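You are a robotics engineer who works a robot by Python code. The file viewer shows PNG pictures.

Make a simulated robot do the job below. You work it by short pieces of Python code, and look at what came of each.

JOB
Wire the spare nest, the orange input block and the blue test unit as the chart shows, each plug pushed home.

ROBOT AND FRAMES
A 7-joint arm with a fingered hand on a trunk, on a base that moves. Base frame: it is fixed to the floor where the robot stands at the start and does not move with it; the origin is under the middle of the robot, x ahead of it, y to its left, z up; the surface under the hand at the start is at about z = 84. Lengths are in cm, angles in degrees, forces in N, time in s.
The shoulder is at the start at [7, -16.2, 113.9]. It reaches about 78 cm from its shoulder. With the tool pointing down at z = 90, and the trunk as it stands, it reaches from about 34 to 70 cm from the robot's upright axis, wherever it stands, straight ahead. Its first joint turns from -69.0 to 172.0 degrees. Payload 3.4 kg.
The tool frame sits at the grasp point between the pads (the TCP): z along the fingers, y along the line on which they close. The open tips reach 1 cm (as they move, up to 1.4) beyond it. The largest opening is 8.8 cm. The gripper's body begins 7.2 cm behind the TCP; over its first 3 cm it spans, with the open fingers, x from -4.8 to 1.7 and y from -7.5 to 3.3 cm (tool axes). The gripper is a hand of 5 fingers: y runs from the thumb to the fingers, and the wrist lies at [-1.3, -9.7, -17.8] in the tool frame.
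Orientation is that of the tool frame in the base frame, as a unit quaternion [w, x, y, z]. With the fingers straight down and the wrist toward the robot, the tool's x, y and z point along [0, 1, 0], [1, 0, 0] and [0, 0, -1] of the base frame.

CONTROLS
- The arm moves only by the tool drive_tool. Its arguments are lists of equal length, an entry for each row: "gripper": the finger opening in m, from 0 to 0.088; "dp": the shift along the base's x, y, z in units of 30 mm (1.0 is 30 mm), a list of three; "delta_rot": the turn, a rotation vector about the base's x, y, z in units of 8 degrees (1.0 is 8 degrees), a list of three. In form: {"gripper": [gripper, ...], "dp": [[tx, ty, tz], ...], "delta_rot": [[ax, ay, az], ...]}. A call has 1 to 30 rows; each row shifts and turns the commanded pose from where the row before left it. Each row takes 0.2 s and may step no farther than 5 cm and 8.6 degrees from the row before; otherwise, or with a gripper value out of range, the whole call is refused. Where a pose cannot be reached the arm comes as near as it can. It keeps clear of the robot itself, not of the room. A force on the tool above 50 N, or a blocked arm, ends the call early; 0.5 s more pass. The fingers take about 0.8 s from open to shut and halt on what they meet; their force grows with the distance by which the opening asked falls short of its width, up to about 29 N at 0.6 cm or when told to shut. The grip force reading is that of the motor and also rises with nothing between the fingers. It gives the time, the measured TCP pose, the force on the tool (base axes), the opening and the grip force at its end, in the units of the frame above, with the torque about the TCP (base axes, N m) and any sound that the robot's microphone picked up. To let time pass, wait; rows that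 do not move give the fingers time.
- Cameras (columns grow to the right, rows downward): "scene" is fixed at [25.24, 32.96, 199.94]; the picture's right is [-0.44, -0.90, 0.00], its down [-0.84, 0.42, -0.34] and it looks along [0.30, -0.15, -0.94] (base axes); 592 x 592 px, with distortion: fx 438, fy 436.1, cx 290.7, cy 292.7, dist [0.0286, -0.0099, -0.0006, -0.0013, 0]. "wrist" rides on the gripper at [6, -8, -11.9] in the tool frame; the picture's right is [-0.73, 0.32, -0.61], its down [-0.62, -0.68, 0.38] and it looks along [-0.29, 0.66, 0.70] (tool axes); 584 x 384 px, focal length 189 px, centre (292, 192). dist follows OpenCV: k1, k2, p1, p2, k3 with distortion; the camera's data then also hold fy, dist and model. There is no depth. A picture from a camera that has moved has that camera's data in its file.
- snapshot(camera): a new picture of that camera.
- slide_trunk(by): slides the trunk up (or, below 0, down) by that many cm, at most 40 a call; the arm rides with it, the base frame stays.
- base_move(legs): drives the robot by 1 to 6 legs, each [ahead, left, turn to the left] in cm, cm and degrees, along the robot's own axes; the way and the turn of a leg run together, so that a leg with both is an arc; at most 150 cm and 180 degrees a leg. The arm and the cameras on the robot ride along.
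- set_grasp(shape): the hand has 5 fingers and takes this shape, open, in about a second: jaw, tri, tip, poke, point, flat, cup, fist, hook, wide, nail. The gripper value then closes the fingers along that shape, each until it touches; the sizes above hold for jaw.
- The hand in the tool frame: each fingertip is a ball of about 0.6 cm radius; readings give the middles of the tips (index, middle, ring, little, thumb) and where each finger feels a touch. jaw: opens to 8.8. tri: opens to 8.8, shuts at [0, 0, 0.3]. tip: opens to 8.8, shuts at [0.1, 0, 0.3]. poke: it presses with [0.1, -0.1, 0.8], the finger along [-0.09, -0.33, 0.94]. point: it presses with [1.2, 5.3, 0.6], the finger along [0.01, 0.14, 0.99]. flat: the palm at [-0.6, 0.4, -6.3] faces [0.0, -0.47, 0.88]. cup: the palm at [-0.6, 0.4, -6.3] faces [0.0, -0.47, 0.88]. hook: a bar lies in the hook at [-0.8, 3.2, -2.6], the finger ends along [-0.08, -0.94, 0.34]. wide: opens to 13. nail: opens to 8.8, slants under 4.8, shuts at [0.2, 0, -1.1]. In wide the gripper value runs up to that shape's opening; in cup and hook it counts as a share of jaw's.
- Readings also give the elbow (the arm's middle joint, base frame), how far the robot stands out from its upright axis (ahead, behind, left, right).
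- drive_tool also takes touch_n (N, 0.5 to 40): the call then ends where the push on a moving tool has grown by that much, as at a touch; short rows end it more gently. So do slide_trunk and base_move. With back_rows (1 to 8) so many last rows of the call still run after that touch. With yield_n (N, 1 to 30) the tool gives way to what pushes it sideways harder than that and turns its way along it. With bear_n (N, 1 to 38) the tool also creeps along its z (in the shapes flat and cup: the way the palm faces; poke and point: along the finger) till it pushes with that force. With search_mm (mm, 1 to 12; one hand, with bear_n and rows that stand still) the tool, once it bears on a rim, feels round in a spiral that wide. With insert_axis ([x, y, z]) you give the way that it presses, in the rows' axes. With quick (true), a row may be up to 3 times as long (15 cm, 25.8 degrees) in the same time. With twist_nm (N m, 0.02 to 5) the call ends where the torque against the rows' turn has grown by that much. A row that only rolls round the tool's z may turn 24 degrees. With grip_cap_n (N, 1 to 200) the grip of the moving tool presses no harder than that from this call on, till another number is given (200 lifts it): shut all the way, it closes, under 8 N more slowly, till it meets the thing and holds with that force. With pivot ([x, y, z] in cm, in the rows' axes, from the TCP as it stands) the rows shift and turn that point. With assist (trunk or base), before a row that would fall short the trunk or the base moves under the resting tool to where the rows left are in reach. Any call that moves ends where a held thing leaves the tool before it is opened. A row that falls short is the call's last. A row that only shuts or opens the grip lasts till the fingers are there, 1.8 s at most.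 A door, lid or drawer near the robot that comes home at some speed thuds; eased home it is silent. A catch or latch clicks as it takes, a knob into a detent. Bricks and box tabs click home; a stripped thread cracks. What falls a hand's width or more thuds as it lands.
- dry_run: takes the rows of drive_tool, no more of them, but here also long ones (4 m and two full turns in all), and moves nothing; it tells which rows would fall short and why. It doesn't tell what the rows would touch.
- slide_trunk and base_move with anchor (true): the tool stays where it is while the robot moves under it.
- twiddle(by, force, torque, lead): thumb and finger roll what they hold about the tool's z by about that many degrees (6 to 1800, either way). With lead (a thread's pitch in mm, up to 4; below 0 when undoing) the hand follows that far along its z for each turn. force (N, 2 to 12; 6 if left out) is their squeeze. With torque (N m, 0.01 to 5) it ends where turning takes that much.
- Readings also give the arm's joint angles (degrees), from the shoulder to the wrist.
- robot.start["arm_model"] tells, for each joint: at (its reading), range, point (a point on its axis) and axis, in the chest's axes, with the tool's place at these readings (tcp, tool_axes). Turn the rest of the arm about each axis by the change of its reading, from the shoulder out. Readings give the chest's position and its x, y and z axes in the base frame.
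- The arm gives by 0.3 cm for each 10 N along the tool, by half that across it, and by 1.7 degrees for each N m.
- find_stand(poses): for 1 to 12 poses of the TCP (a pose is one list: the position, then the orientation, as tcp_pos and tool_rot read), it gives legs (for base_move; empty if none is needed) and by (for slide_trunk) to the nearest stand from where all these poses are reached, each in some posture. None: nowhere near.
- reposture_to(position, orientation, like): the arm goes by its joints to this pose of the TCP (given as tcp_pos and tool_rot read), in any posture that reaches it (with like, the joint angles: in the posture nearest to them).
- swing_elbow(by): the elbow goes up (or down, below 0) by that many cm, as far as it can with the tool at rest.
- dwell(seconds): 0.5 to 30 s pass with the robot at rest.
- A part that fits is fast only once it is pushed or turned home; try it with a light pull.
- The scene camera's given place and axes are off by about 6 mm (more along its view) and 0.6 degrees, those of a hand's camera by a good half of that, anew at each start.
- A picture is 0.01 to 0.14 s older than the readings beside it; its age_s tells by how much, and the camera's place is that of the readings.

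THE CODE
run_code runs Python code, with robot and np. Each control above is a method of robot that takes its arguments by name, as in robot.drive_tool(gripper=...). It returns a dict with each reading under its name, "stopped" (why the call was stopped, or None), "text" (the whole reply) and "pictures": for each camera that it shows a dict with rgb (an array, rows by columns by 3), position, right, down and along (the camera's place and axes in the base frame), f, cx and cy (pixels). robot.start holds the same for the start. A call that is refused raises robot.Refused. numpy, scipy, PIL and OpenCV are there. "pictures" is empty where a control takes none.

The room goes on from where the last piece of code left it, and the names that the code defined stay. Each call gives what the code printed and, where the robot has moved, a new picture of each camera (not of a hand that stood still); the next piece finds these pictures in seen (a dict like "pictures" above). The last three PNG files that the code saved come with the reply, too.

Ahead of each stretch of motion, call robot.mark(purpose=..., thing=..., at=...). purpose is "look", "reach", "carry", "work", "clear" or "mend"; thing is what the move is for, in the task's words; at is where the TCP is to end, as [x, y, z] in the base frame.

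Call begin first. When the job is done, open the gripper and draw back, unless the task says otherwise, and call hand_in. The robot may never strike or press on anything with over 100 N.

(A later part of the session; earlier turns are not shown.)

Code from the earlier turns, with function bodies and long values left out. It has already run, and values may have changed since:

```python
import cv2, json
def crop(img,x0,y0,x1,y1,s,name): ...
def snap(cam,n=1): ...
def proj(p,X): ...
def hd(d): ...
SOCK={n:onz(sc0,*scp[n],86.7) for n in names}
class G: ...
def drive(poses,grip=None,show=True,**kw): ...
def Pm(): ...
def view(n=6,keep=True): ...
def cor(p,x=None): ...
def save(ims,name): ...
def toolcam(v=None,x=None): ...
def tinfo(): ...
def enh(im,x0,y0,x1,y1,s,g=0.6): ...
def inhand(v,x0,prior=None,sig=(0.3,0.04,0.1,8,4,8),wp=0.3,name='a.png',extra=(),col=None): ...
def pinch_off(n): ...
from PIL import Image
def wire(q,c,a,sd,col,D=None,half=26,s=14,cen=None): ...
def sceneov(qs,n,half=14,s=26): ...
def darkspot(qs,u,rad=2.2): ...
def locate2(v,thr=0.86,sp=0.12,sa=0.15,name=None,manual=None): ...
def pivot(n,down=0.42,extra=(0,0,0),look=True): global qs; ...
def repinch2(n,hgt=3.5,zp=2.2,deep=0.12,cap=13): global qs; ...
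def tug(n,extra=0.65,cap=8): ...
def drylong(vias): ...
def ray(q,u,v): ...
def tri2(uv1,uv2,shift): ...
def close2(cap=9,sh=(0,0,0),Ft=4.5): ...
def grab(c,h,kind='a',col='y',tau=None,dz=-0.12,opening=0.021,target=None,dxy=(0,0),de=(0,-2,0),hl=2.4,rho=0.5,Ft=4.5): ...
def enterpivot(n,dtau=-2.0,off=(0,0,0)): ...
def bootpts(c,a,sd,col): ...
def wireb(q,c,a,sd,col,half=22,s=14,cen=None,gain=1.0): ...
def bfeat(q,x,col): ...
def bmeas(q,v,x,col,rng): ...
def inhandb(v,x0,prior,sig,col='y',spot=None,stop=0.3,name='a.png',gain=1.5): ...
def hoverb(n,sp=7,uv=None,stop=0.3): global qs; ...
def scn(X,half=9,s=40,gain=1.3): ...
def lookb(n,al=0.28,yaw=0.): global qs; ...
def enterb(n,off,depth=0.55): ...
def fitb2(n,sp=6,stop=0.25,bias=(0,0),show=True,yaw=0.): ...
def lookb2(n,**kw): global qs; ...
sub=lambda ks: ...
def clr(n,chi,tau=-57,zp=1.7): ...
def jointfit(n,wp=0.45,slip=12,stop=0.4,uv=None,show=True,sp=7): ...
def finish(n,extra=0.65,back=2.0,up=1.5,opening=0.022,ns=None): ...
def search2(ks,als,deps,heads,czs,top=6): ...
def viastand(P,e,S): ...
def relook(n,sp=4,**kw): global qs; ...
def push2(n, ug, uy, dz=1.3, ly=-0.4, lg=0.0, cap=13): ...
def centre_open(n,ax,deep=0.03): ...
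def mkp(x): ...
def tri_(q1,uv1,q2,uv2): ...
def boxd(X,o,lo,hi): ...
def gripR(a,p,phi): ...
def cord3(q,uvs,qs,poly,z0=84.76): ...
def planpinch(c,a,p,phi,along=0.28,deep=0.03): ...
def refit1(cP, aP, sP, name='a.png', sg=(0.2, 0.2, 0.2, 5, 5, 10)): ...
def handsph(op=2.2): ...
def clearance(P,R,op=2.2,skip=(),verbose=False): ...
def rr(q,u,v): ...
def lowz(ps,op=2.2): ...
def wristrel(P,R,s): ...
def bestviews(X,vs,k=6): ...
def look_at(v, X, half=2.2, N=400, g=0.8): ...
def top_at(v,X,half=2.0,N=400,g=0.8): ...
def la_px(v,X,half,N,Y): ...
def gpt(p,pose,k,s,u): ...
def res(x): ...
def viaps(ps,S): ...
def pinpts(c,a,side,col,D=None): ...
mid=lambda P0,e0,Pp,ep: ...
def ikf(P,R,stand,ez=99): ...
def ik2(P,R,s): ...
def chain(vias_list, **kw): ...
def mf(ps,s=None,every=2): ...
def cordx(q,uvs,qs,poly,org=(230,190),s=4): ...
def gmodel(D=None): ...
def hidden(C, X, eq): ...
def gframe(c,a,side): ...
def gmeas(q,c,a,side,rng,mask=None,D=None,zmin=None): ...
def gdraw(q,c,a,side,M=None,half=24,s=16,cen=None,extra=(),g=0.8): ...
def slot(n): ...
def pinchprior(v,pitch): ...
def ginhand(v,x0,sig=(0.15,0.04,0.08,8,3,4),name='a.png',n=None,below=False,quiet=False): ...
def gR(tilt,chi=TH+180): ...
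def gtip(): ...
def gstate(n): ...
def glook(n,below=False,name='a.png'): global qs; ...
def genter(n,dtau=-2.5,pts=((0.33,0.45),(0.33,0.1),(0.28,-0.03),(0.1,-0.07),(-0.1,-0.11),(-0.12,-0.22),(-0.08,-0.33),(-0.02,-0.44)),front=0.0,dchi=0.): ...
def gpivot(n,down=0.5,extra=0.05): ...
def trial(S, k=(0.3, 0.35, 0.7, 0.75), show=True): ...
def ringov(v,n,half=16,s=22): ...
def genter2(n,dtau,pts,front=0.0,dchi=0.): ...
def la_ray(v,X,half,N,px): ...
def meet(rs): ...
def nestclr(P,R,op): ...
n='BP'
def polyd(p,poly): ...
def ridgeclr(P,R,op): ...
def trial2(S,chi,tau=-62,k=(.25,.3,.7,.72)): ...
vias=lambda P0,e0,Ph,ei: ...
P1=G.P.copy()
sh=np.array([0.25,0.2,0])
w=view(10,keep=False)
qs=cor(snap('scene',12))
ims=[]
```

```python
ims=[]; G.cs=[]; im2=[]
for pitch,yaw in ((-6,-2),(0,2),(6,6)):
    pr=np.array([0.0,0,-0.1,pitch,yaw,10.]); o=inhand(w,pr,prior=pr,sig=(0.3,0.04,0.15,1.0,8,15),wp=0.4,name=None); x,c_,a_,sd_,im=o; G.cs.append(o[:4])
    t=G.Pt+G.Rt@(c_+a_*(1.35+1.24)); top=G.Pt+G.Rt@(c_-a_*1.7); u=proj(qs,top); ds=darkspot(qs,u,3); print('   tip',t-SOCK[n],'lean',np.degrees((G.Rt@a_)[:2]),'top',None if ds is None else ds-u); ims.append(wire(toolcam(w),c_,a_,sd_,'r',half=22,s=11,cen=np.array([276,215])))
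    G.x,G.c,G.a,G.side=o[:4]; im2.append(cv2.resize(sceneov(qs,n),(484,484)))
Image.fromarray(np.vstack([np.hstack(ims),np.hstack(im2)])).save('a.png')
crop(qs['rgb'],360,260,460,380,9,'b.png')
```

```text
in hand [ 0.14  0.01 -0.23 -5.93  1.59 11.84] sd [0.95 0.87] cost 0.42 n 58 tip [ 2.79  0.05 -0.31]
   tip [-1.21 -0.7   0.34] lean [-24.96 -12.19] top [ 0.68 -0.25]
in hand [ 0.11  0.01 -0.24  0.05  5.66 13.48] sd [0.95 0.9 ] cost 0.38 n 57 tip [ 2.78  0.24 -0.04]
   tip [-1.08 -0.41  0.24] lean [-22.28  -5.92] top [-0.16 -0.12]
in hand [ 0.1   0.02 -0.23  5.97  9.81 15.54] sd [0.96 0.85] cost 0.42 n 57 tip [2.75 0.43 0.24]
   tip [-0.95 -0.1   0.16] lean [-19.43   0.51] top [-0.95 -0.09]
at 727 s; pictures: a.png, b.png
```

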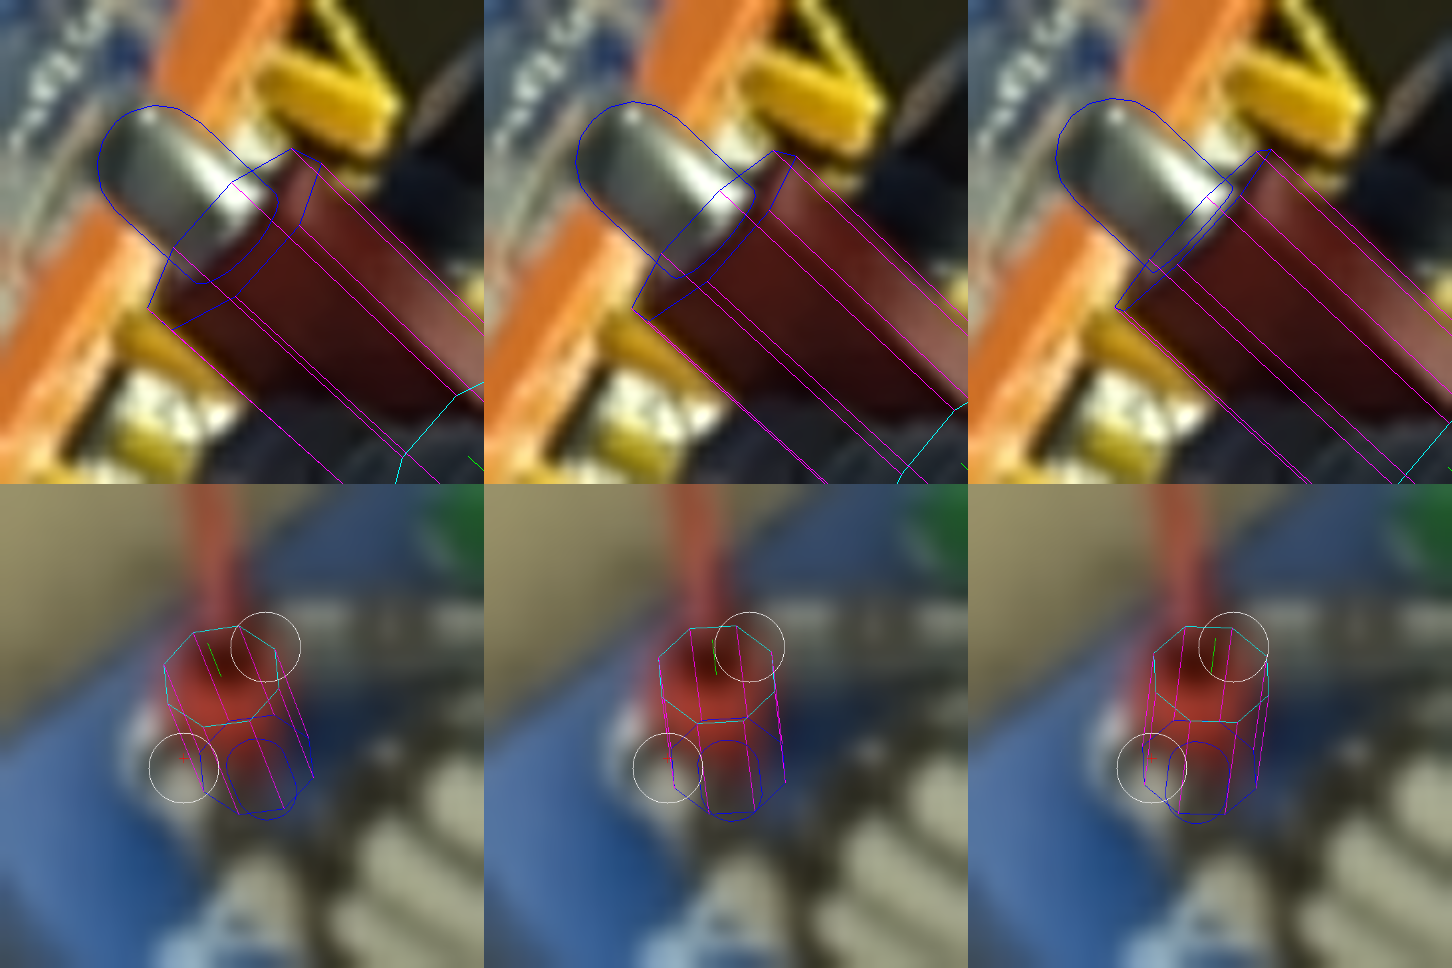

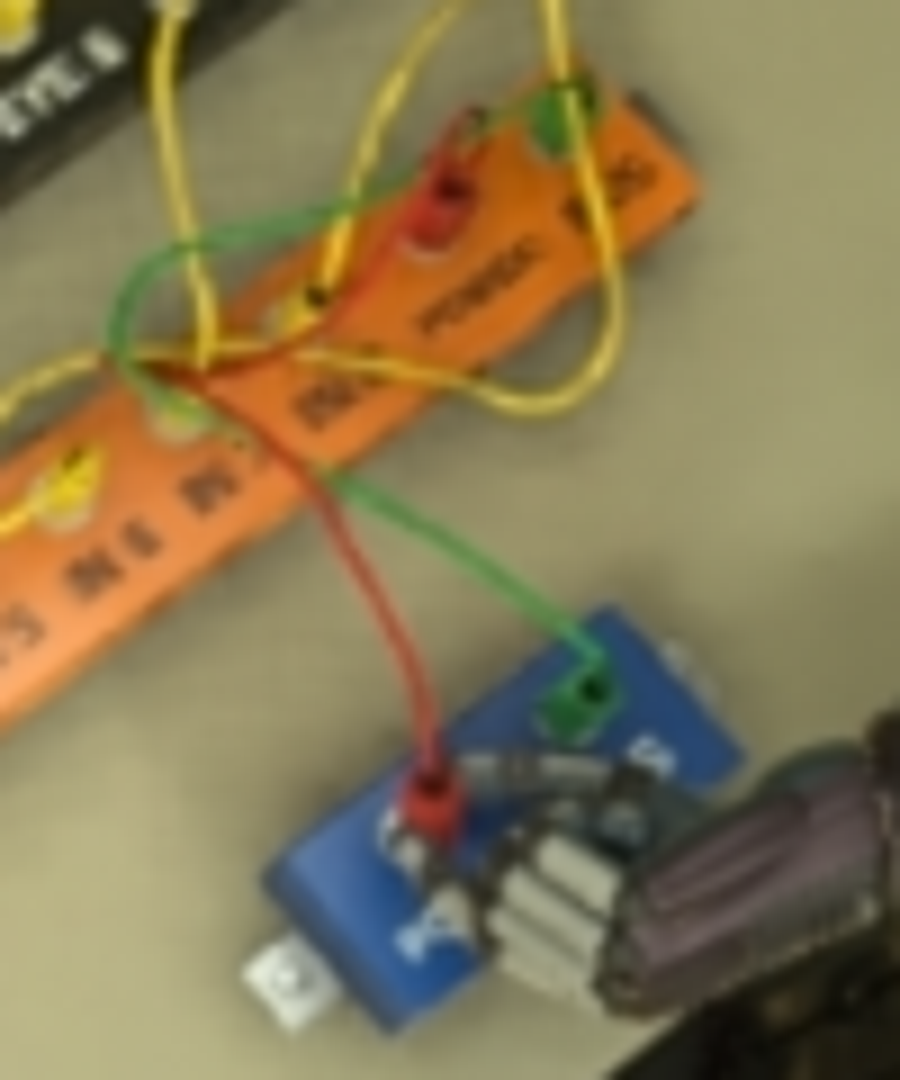

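```python
def rfit(n,x0,sp=5,name='a.png',wp=0.4):
    global qs
    w=view(10,keep=False); locate2(w); G.w=G.w2=w; qs=cor(snap('scene',12)); G.bias=G.Pt-Pm(); pinch_off(n); out=[]
    for dp in (-5,0,5):
        pr=np.array(x0,float); pr[3]+=dp; pr[4]+=0.68*dp; o=inhand(w,pr,prior=pr,sig=(0.2,0.04,0.15,1.0,8,15),wp=wp,name=None); x,c_,a_,sd_,im=o
        ce=G.Pt+G.Rt@(c_+a_*(1.35+0.8))-SOCK[n]; top=G.Pt+G.Rt@(c_-a_*1.7); u=proj(qs,top); ds=darkspot(qs,u,3); res=None if ds is None else ds-u
        print('   ball centre',ce,'lowest %.2f'%(ce[2]-0.44),'lean',np.degrees((G.Rt@a_)[:2]),'top',res); out.append((o[:4],res,ce))
    ims=[];im2=[]
    for o,res,ce in out:
        G.x,G.c,G.a,G.side=o; ims.append(wire(toolcam(w),G.c,G.a,G.side,'r',half=22,s=11,cen=np.array([274,216]))); im2.append(cv2.resize(sceneov(qs,n),(484,484)))
    Image.fromarray(np.vstack([np.hstack(ims),np.hstack(im2)])).save(name); G.x,G.c,G.a,G.side=out[1][0]; return out
P1=G.P.copy(); sh=np.array([0.99,0.47,0.0])
r=drive([(P1+sh*k,G.R) for k in (0.2,0.55,0.85,1,1)],0.0); tinfo()
out=rfit(n,[0.11,0,-0.23,-1,5,13])
```

```text
t 728.2 P [34.94 -4.28 90.34] e [120.22 -67.09  -0.28] dP [-0.21 -0.15 -0.06] F [-0.8, 0.7, 0.5] open 1.24 4.3 q [  -2   22  -92   82   93   65 -139] elb 114 cz 143.74 | touch: [[0.04, 1.16, 0.28], -, -, -, [0.03, -0.66, 0.28]] / joints allow a turn about the tool's z of: [40.0, -20.0]
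 idx [0.02 1.08 0.25] touch [0.04 1.16 0.28] rel [0.02 0.08 0.03] down 0.03; thumb [ 0.12 -1.17  0.27] touch [ 0.03 -0.66  0.28] rel [-0.09  0.51  0.01] down -0.08; []
located by [] ['I4', 'E5', 'I7', 'I1', 'E4', 'I2'] dx [-0.    0.01  0.08  0.01  0.   -0.  ] true-cmd [-0.18 -0.28 -0.07] true-read [ 0.04 -0.13 -0.01]
pinch-socket: g 1.13 y -0.26 z 2.55 force g -0.3 y 1.0 z 0.5
in hand [ 0.05  0.01 -0.24 -5.92 -0.74  9.65] sd [0.93 0.83] cost 0.36 n 53 tip [ 2.67 -0.02 -0.25]
   ball centre [ 0.   -0.29  0.74] lowest 0.30 lean [-23.82 -14.18] top [ 0.29 -0.22]
in hand [ 0.03  0.01 -0.22 -0.84  2.4  13.37] sd [0.96 0.8 ] cost 0.32 n 55 tip [ 2.69  0.11 -0.  ]
   ball centre [ 0.11 -0.1   0.65] lowest 0.21 lean [-21.46  -9.16] top [-0.36 -0.11]
in hand [ 0.02  0.01 -0.22  4.01  5.28 13.71] sd [0.94 0.89] cost 0.32 n 55 tip [2.68 0.25 0.22]
   ball centre [0.2  0.09 0.58] lowest 0.14 lean [-18.96  -4.36] top [-1.02 -0.1 ]
at 728 s; pictures: scene, wrist, a.png
```

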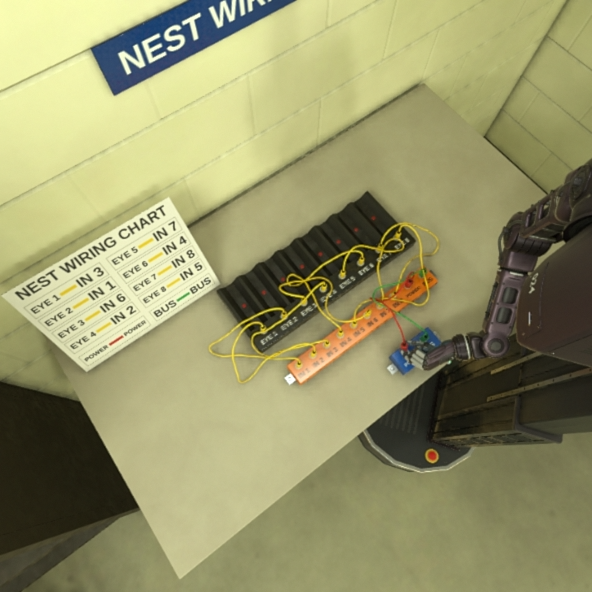

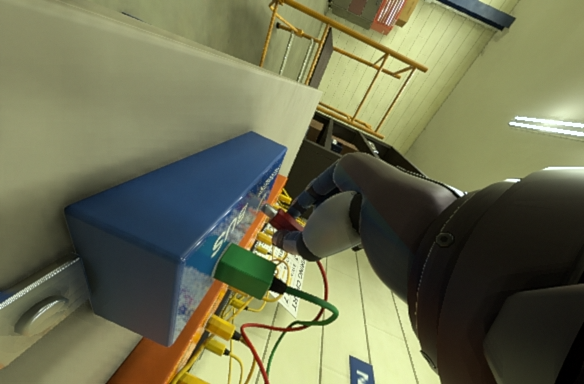

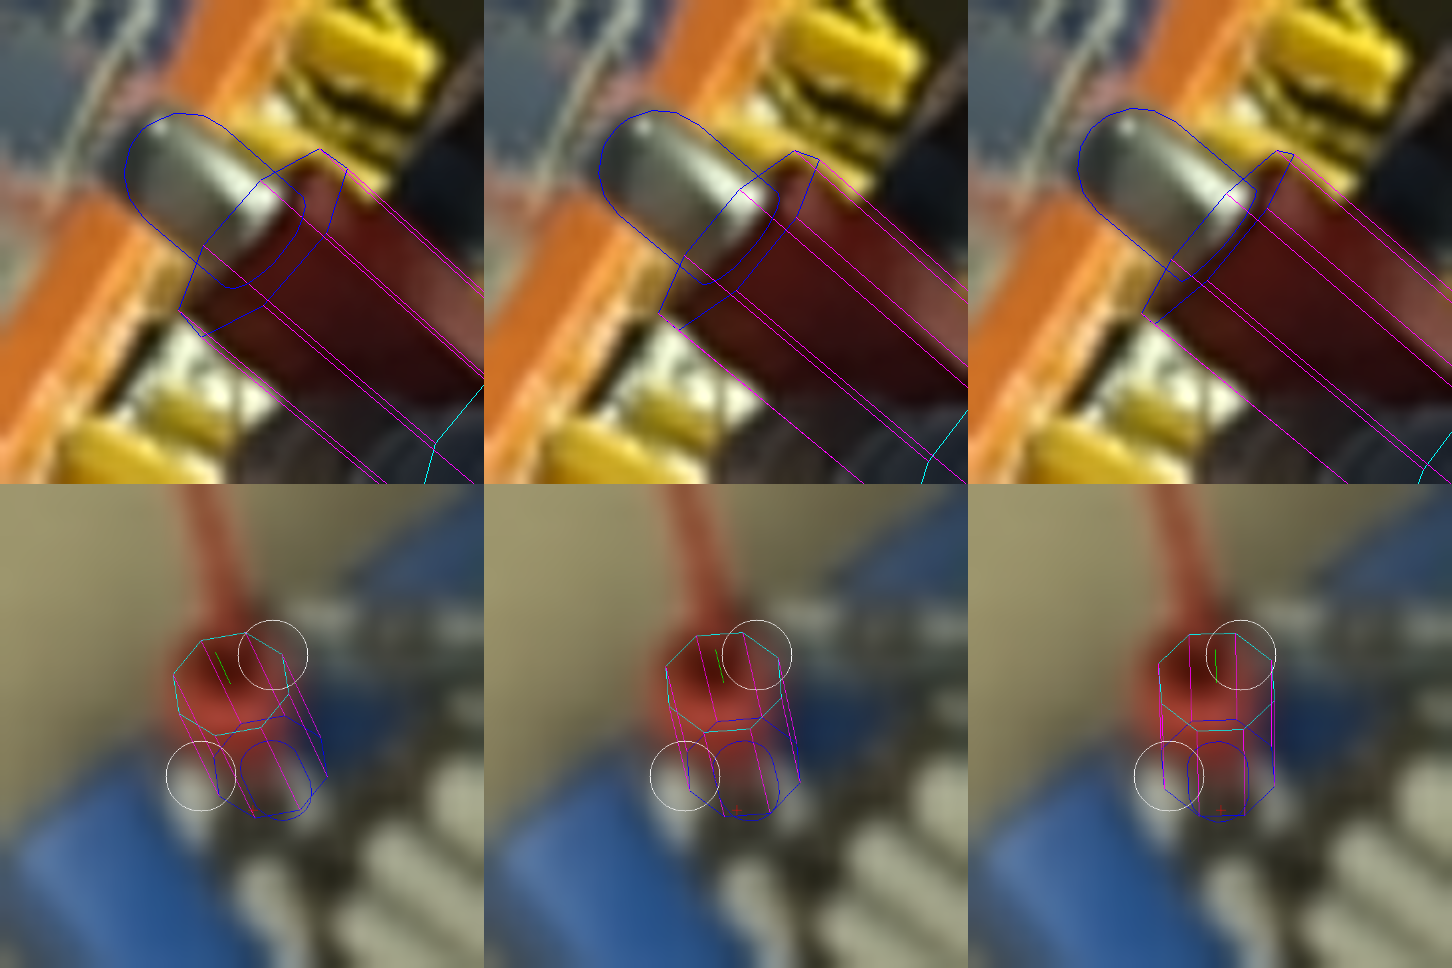

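```python
robot.mark(purpose='work',thing=G.thing,at=(SOCK[n]+[0,0,1.4]).tolist())
P1=G.P.copy(); sh=np.array([-0.01,0.2,0.0])
r=drive([(P1+sh*0.7,G.R)]+[(P1+sh-[0,0,z],G.R) for z in (0.08,0.19,0.3,0.41,0.52,0.63,0.74,0.74)],0.0,touch_n=2.0); tinfo()
out=rfit(n,[0.04,0,-0.22,-2,2,13],wp=0.0)
```

```text
t 729.8 P [35.04 -4.15 90.23] e [120.12 -66.96  -0.38] dP [0. 0. 0.] F [0.2, -0.1, 1.4] open 1.25 5.9 q [  -2   22  -92   81   93   65 -139] elb 114 cz 143.74 | touch: [[0.01, 1.06, 0.31], -, -, -, [-0.17, -0.68, 0.17]] / joints allow a turn about the tool's z of: [40.0, -20.0] / stopped in row 6: the force on the tool changed by as much as was asked; the commanded pose now lies on the row's line, as far along as the tool got
STOPPED: stopped in row 6: the force on the tool changed by as much as was asked; the commanded pose now lies on the row's line, as far along as the tool got
 idx [0.02 1.08 0.25] touch [0.01 1.06 0.31] rel [-0.01 -0.02  0.06] down 0.01; thumb [ 0.01 -1.17  0.27] touch [-0.17 -0.68  0.17] rel [-0.18  0.49 -0.1 ] down -0.21; []
located by [] ['I4', 'E5', 'I7', 'I1', 'I3', 'E4', 'I2'] dx [-0.03  0.07  0.06 -0.05 -0.03 -0.01] true-cmd [-0.03  0.03 -0.  ] true-read [-0.03  0.03 -0.  ]
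pinch-socket: g 1.33 y -0.02 z 2.50 force g 0.1 y -0.2 z 1.4
in hand [ 0.04  0.01 -0.27 -7.02 -3.07 14.58] sd [0.98 1.09] cost 0.23 n 52 tip [ 2.59 -0.14 -0.33]
   ball centre [ 0.06 -0.1   0.74] lowest 0.30 lean [-23.33 -16.63] top [ 0.33 -0.3 ]
in hand [ 0.01  0.01 -0.27 -2.18  0.75 16.21] sd [0.98 1.09] cost 0.25 n 52 tip [ 2.6   0.04 -0.1 ]
   ball centre [0.13 0.12 0.66] lowest 0.22 lean [-21.58 -11.18] top [-0.34 -0.11]
in hand [-0.01  0.01 -0.26  2.7   4.29 17.97] sd [0.97 1.07] cost 0.27 n 52 tip [2.6  0.19 0.12]
   ball centre [0.22 0.32 0.59] lowest 0.15 lean [-19.42  -5.83] top [-1.05 -0.01]
at 730 s; pictures: scene, wrist, a.png
```

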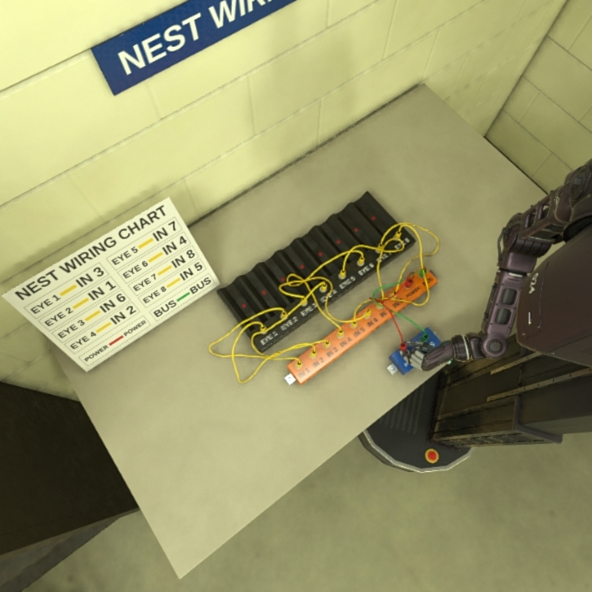

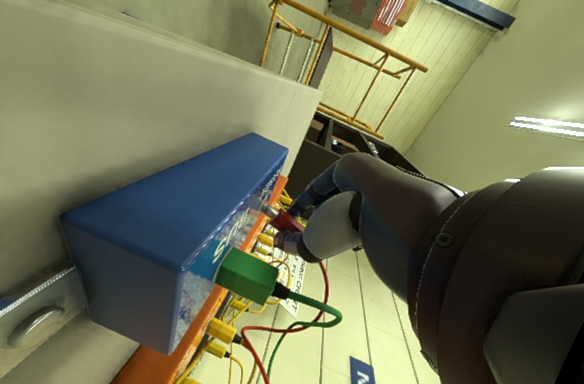

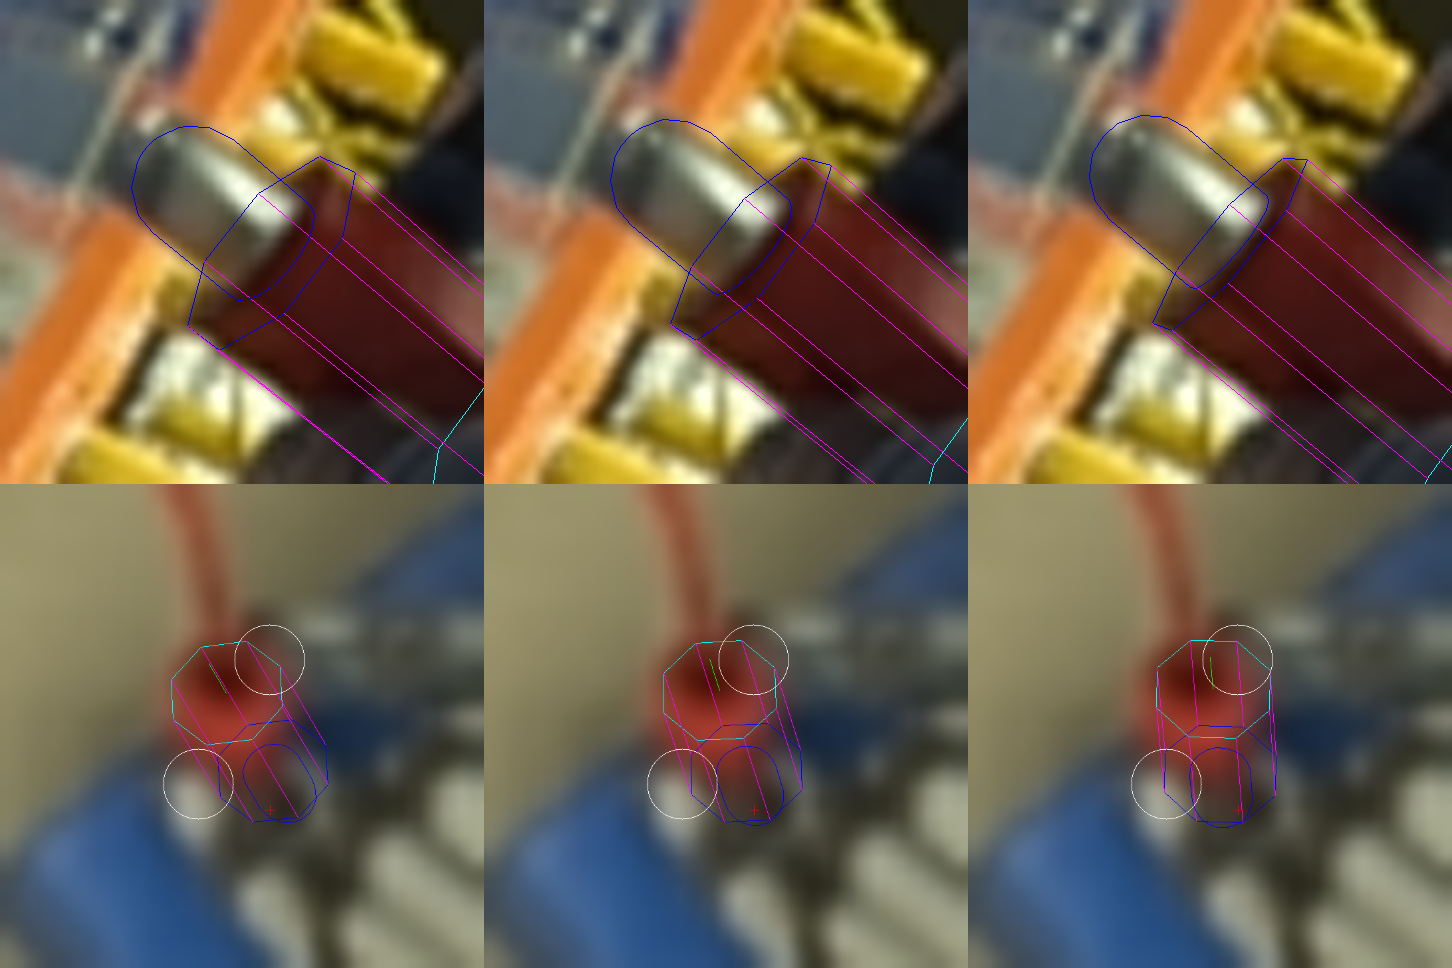

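```python
P1=G.P.copy(); sh=np.array([-0.24,-0.08,0.0])
r=drive([(P1+sh*0.6+[0,0,0.04],G.R)]+[(P1+sh-[0,0,z],G.R) for z in (0.0,0.1,0.2,0.3,0.4,0.5,0.58,0.58)],0.0,touch_n=2.0); tinfo()
out=rfit(n,[0.02,0,-0.26,-2,1,15],wp=0.0)
```

```text
t 731.2 P [34.77 -4.07 90.13] e [120.12 -66.96  -0.38] dP [0. 0. 0.] F [1.0, 1.5, 2.0] open 1.2 6.7 q [  -2   22  -92   81   93   65 -139] elb 114 cz 143.74 | touch: [[0.12, 1.09, 0.31], -, -, -, [-0.14, -0.68, 0.21]] / joints allow a turn about the tool's z of: [40.0, -20.0] / stopped in row 5: the force on the tool changed by as much as was asked; the commanded pose now lies on the row's line, as far along as the tool got
STOPPED: stopped in row 5: the force on the tool changed by as much as was asked; the commanded pose now lies on the row's line, as far along as the tool got
 idx [0.05 1.06 0.38] touch [0.12 1.09 0.31] rel [ 0.07  0.03 -0.07] down 0.04; thumb [-0.1  -1.11  0.16] touch [-0.14 -0.68  0.21] rel [-0.04  0.43  0.05] down -0.02; []
located by [] ['I4', 'E5', 'I7', 'I1', 'I3', 'E4', 'I2'] dx [-0.01  0.02  0.05 -0.04 -0.02 -0.  ] true-cmd [ 0.03 -0.09  0.01] true-read [ 0.03 -0.09  0.01]
pinch-socket: g 1.15 y 0.07 z 2.45 force g 1.6 y 0.8 z 2.0
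in hand [ 0.04  0.03 -0.29 -6.62 -9.19 17.21] sd [0.98 1.03] cost 0.26 n 51 tip [ 2.52 -0.38 -0.32]
   ball centre [-0.03 -0.3   0.71] lowest 0.27 lean [-19.76 -21.63] top [ 1.17 -0.08]
in hand [ 0.01  0.02 -0.31 -1.91 -6.31 16.38] sd [0.98 1.05] cost 0.24 n 51 tip [ 2.54 -0.25 -0.12]
   ball centre [ 0.04 -0.13  0.63] lowest 0.19 lean [-17.77 -17.15] top [0.49 0.02]
in hand [-0.01  0.01 -0.32  3.02 -3.2  15.81] sd [0.98 0.89] cost 0.25 n 52 tip [ 2.56 -0.12  0.09]
   ball centre [0.12 0.04 0.55] lowest 0.11 lean [-15.5  -12.22] top [-0.27  0.09]
at 731 s; pictures: scene, wrist, a.png
```

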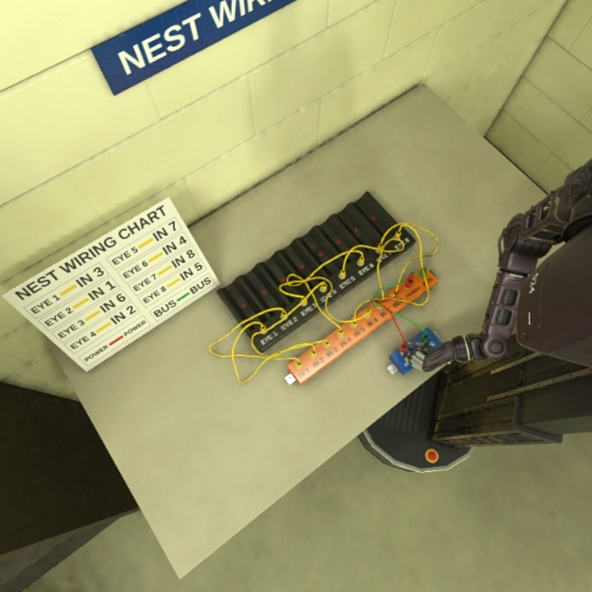

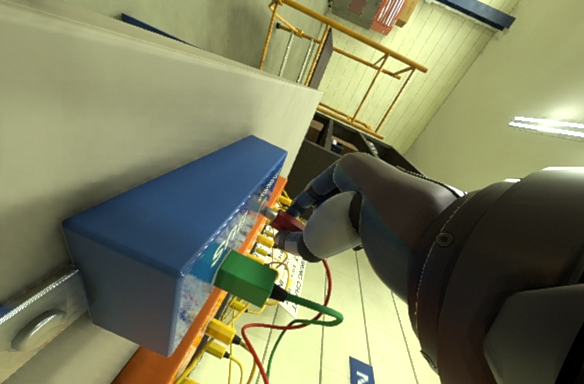

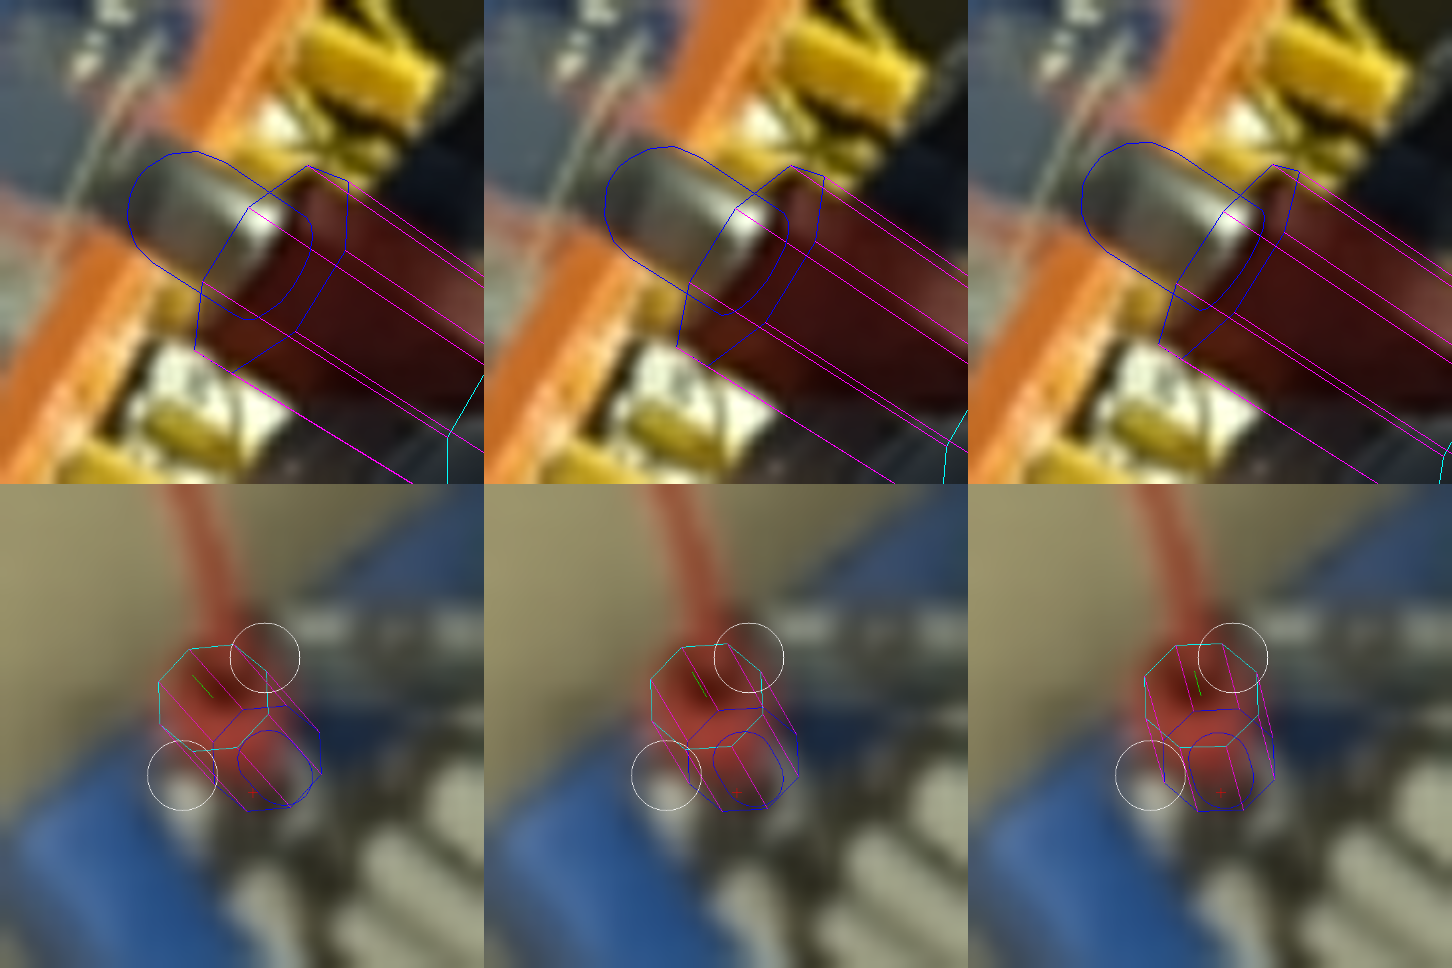

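```python
def upview(v,X,half=2.0,N=900,marks=()):
    im=look_at(v,X,half,N,0.7).copy()
    for M_ in marks:
        U=la_px(v,X,half,N,M_); cv2.polylines(im,[np.round(U).astype(np.int32)],True,(255,0,255),1,cv2.LINE_AA)
    return im
th=np.linspace(0,2*np.pi,60); circ=lambda r_:SOCK[n]+r_*np.c_[np.cos(th),np.sin(th),0*th]
w=view(24,keep=False); w['dx']=G.w['dx']
save([upview(w,SOCK[n]+[0,0,1.0],2.0,760),upview(w,SOCK[n]+[0,0,1.0],2.0,760,[circ(0.98),circ(0.48)])],'a.png')
```

```text
at 731 s; pictures: a.png
```

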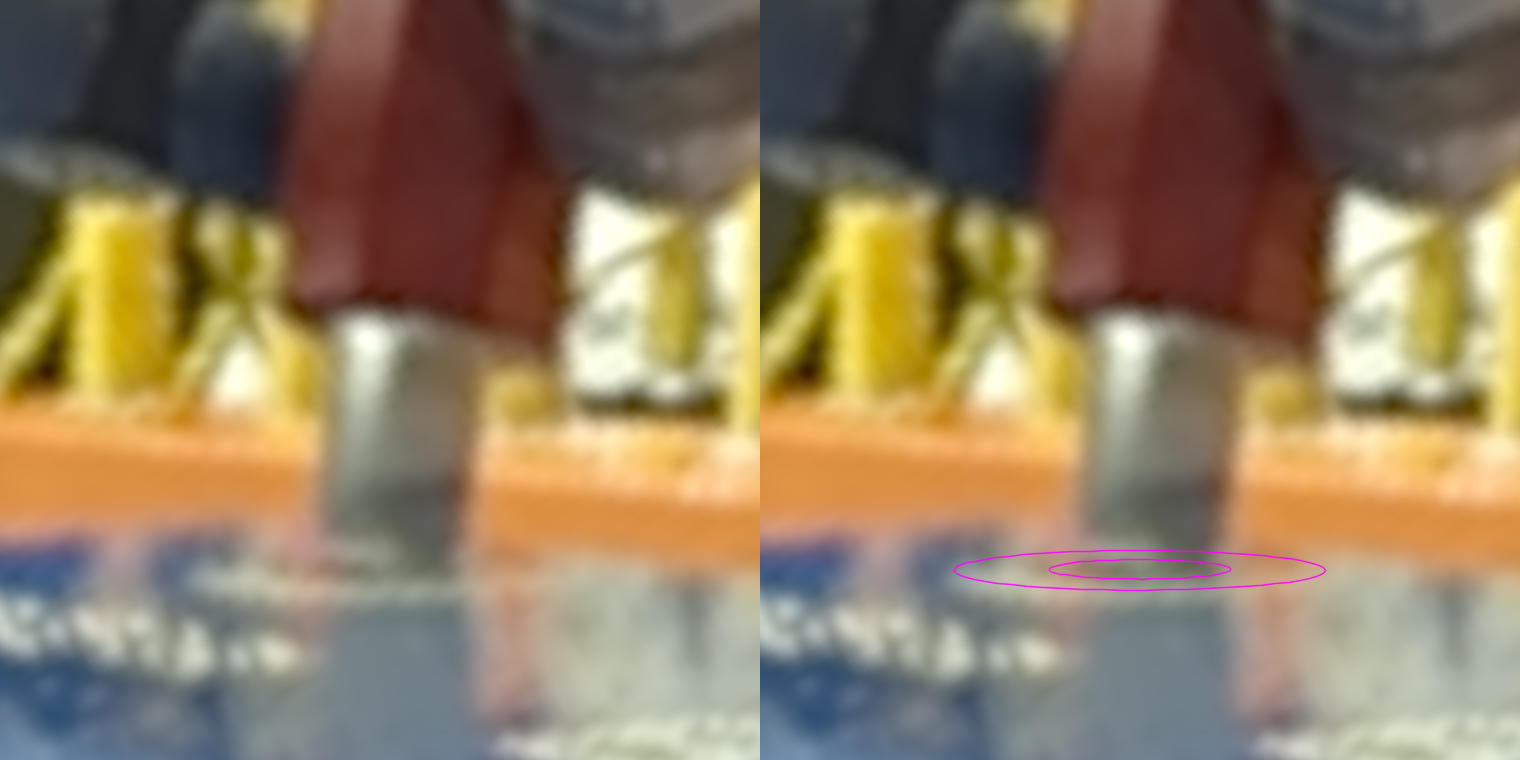

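```python
def rfit2(n,yc,pitches,yaw0,al=0.1,wp=0.0,new=True,name='a.png'):
    global qs
    if new: w=view(10,keep=False); locate2(w); G.w=G.w2=w; qs=cor(snap('scene',12)); G.bias=G.Pt-Pm(); pinch_off(n)
    w=G.w; out=[]; my=(w['tips'][0][1]+w['tips'][4][1])/2+0.04
    for p_ in pitches:
        pr=np.array([al,yc-my,0.0,p_,yaw0+0.68*(p_-pitches[len(pitches)//2]),15.]); o=inhand(w,pr,prior=pr,sig=(0.2,0.02,0.3,0.7,8,15),wp=wp,name=None); x,c_,a_,sd_,im=o
        ce=G.Pt+G.Rt@(c_+a_*(1.35+0.82))-SOCK[n]; top=G.Pt+G.Rt@(c_-a_*1.7); u=proj(qs,top); ds=darkspot(qs,u,3); res=None if ds is None else ds-u
        print('   ball centre',ce,'los %.2f lat %.2f lowest %.2f'%(ce@hd(61),ce@hd(151),ce[2]-0.45),'lean',np.degrees((G.Rt@a_)[:2]),'top',res); out.append((o[:4],res,ce))
    ims=[];im2=[]
    for o,res,ce in out:
        G.x,G.c,G.a,G.side=o; ims.append(wire(toolcam(w),G.c,G.a,G.side,'r',half=22,s=11,cen=np.array([274,216]))); im2.append(cv2.resize(sceneov(qs,n),(484,484)))
    Image.fromarray(np.vstack([np.hstack(ims),np.hstack(im2)])).save(name); G.x,G.c,G.a,G.side=out[len(out)//2][0]; return out
out=rfit2(n,0.205,(6,11,16),1.5,new=False)
```

```text
in hand [-0.08  0.19 -0.04  6.   -3.38 16.17] sd [0.69 0.78] cost 0.23 n 51 tip [2.48 0.06 0.49]
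   ball centre [0.35 0.38 0.46] los 0.51 lat -0.13 lowest 0.01 lean [-12.98 -10.95] top [ 0.78 -0.13]
in hand [-0.04  0.19 -0.04 11.   -0.28 16.51] sd [0.69 0.79] cost 0.24 n 51 tip [2.48 0.19 0.72]
   ball centre [0.45 0.57 0.38] los 0.71 lat -0.12 lowest -0.07 lean [-10.37  -5.85] top [ 0.05 -0.14]
in hand [-0.01  0.19 -0.03 16.    4.1  18.95] sd [0.69 0.85] cost 0.28 n 51 tip [2.44 0.39 0.94]
   ball centre [0.53 0.8  0.33] los 0.96 lat -0.07 lowest -0.12 lean [-8.3   0.43] top [-0.7  -0.02]
at 731 s; pictures: a.png
```

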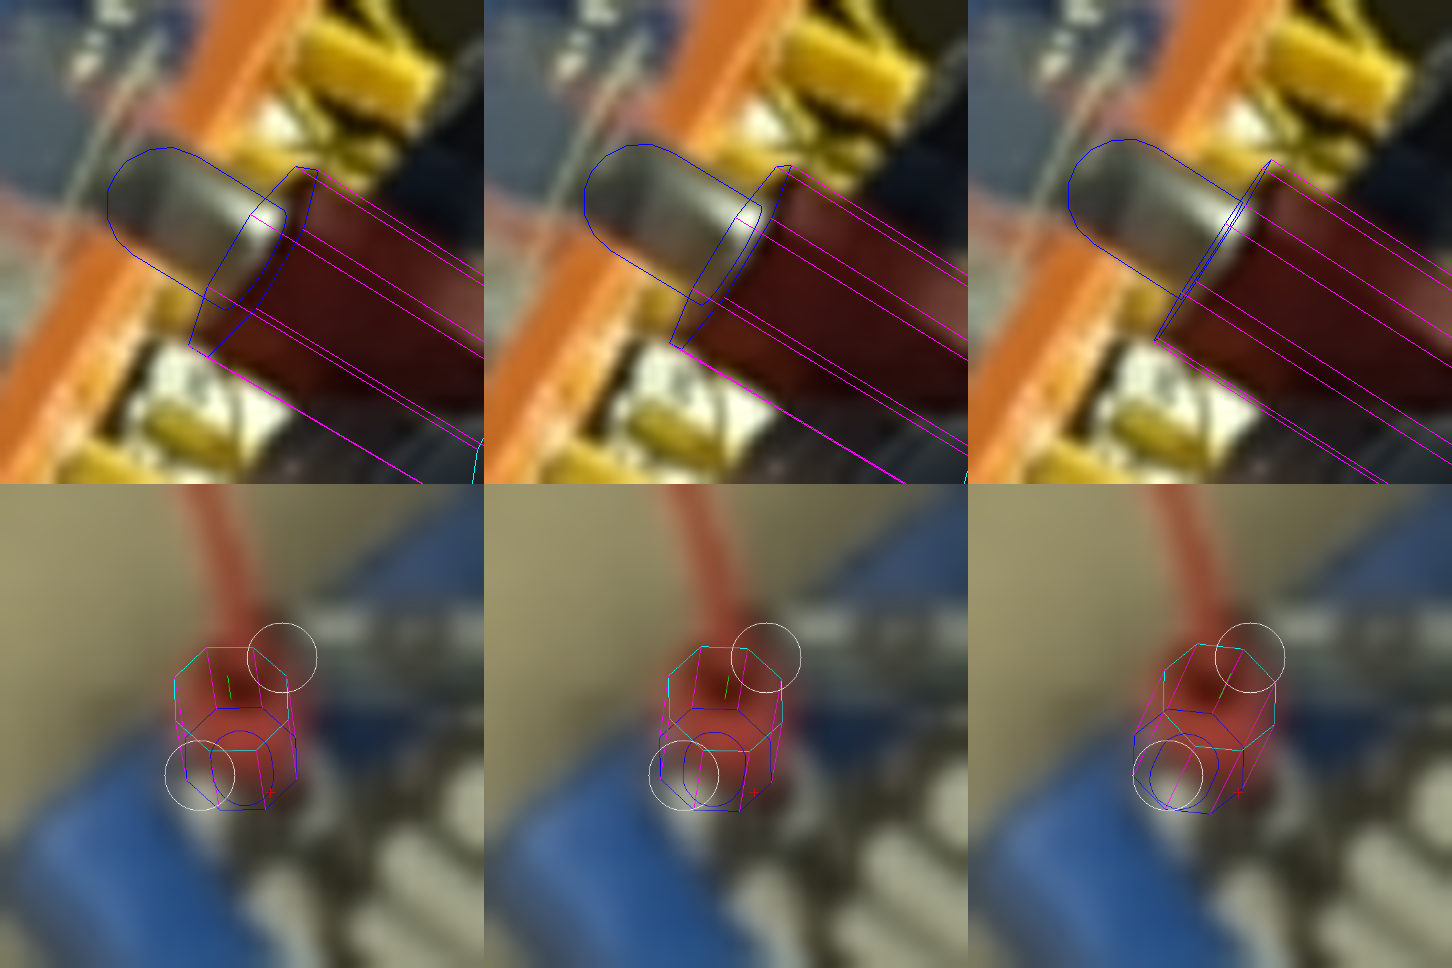

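```python
robot.mark(purpose='mend',thing=G.thing,at=(Pm()+[-0.42,-0.53,0.3]).tolist())
P1=G.P.copy(); sh=np.array([-0.42,-0.53,0.0])
r=drive([(P1+[0,0,0.2],G.R),(P1+sh*0.2+[0,0,0.33],G.R),(P1+sh*0.65+[0,0,0.36],G.R),(P1+sh+[0,0,0.36],G.R),(P1+sh+[0,0,0.36],G.R)],0.0); tinfo()
out=rfit2(n,0.2,(4,9,14),0.5,al=0.0,wp=0.3)
```

```text
t 732.5 P [34.28 -4.76 90.57] e [120.18 -66.98  -0.21] dP [-0.07 -0.16  0.08] F [-0.2, -0.6, -0.3] open 1.17 4.7 q [  -3   22  -92   82   93   66 -140] elb 114 cz 143.74 | touch: [[0.02, 1.04, 0.27], -, -, -, [-0.09, -0.67, 0.26]] / joints allow a turn about the tool's z of: [40.0, -20.0]
 idx [0.   1.07 0.33] touch [0.02 1.04 0.27] rel [ 0.02 -0.03 -0.06] down -0.00; thumb [ 0.15 -1.14  0.2 ] touch [-0.09 -0.67  0.26] rel [-0.24  0.47  0.06] down -0.20; []
located by [] ['I4', 'E5', 'I7', 'I1', 'I3', 'E4', 'I2'] dx [-0.    0.01  0.14  0.02  0.01 -0.  ] true-cmd [ 0.01 -0.19  0.05] true-read [ 0.08 -0.03 -0.03]
pinch-socket: g 0.41 y -0.26 z 2.76 force g -0.5 y -0.4 z -0.3
in hand [-0.1   0.19  0.09  3.89  6.17 21.03] sd [0.68 0.93] cost 0.43 n 53 tip [2.52 0.46 0.53]
   ball centre [-0.23  0.06  0.8 ] los -0.06 lat 0.23 lowest 0.35 lean [-19.42  -3.79] top [1.09 0.35]
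in hand [-0.06  0.19  0.04  9.05  6.4   4.53] sd [0.66 0.76] cost 0.40 n 53 tip [2.54 0.48 0.69]
   ball centre [-0.14  0.13  0.73] los 0.05 lat 0.19 lowest 0.28 lean [-15.29  -1.11] top [ 0.29 -0.09]
in hand [-0.    0.19  0.04 13.88  9.82  4.12] sd [0.69 0.81] cost 0.48 n 52 tip [2.51 0.64 0.91]
   ball centre [-0.06  0.33  0.68] los 0.26 lat 0.21 lowest 0.23 lean [-12.86   4.23] top [-0.4  -0.12]
at 733 s; pictures: scene, wrist, a.png
```

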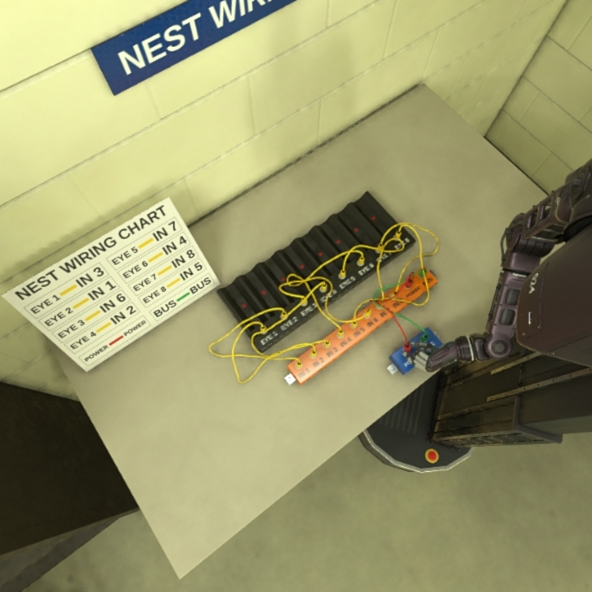

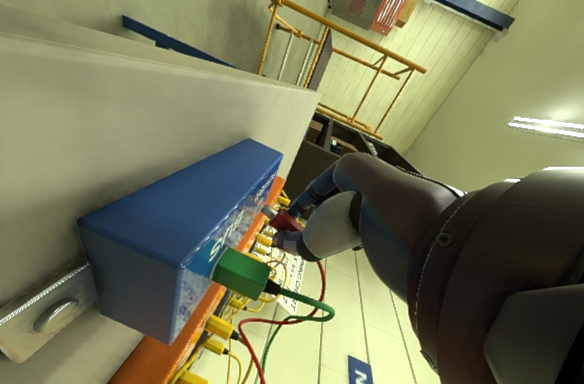

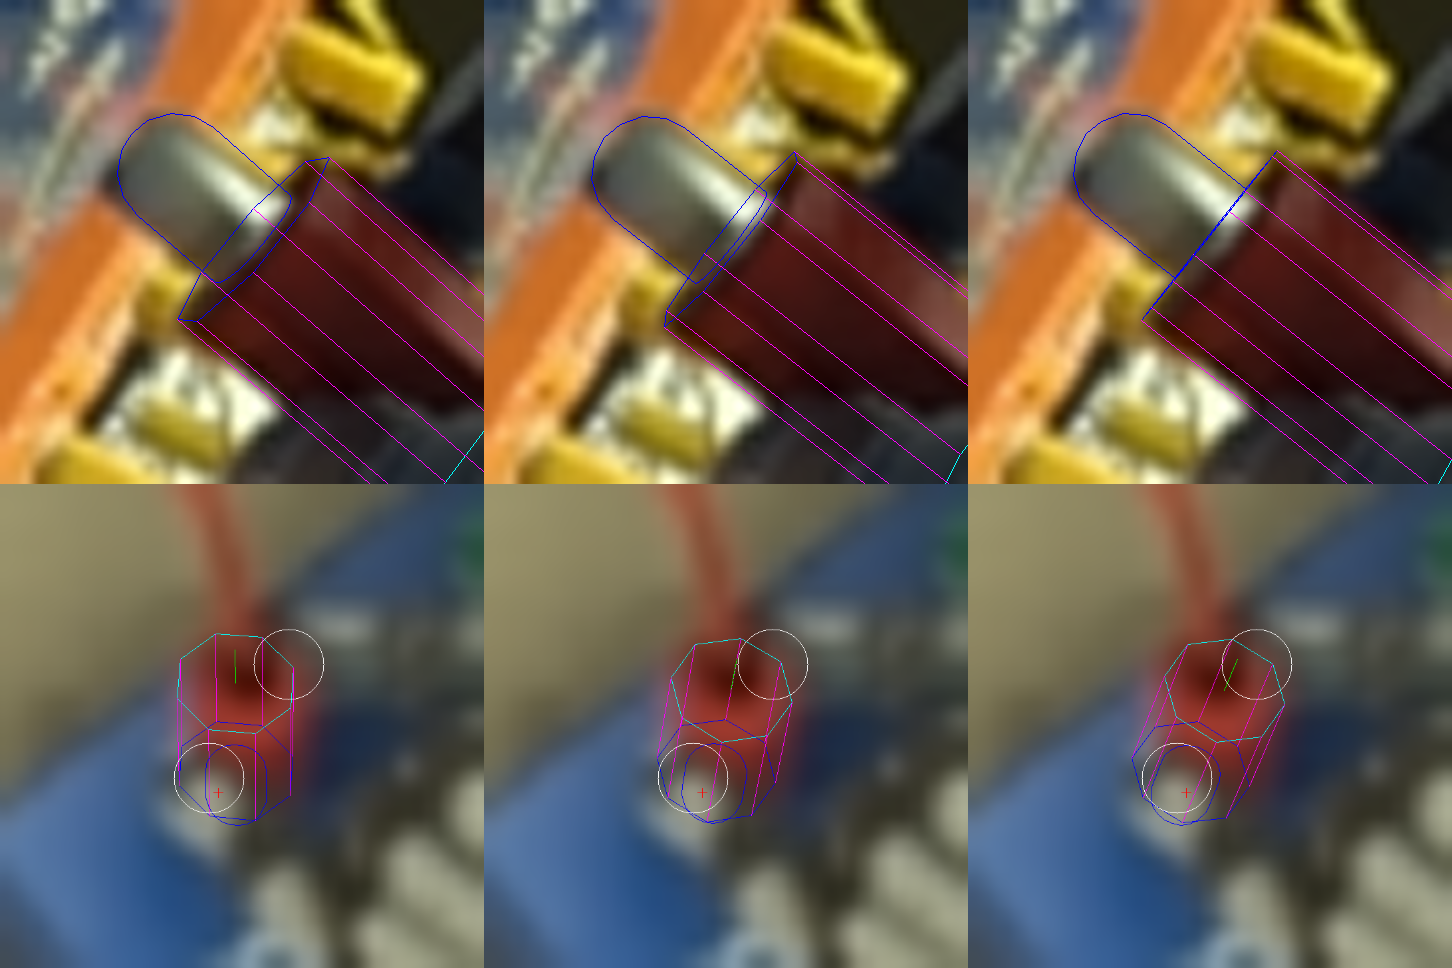

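```python
w=view(24,keep=False); w['dx']=G.w['dx']
ax=np.array([SOCK[n]+[0,0,z] for z in (-0.5,2.5)])
save([upview(w,SOCK[n]+[0,0,0.7],1.6,760),upview(w,SOCK[n]+[0,0,0.7],1.6,760,[circ(0.98),circ(0.48),ax])],'a.png')
```

```text
at 733 s; pictures: a.png
```

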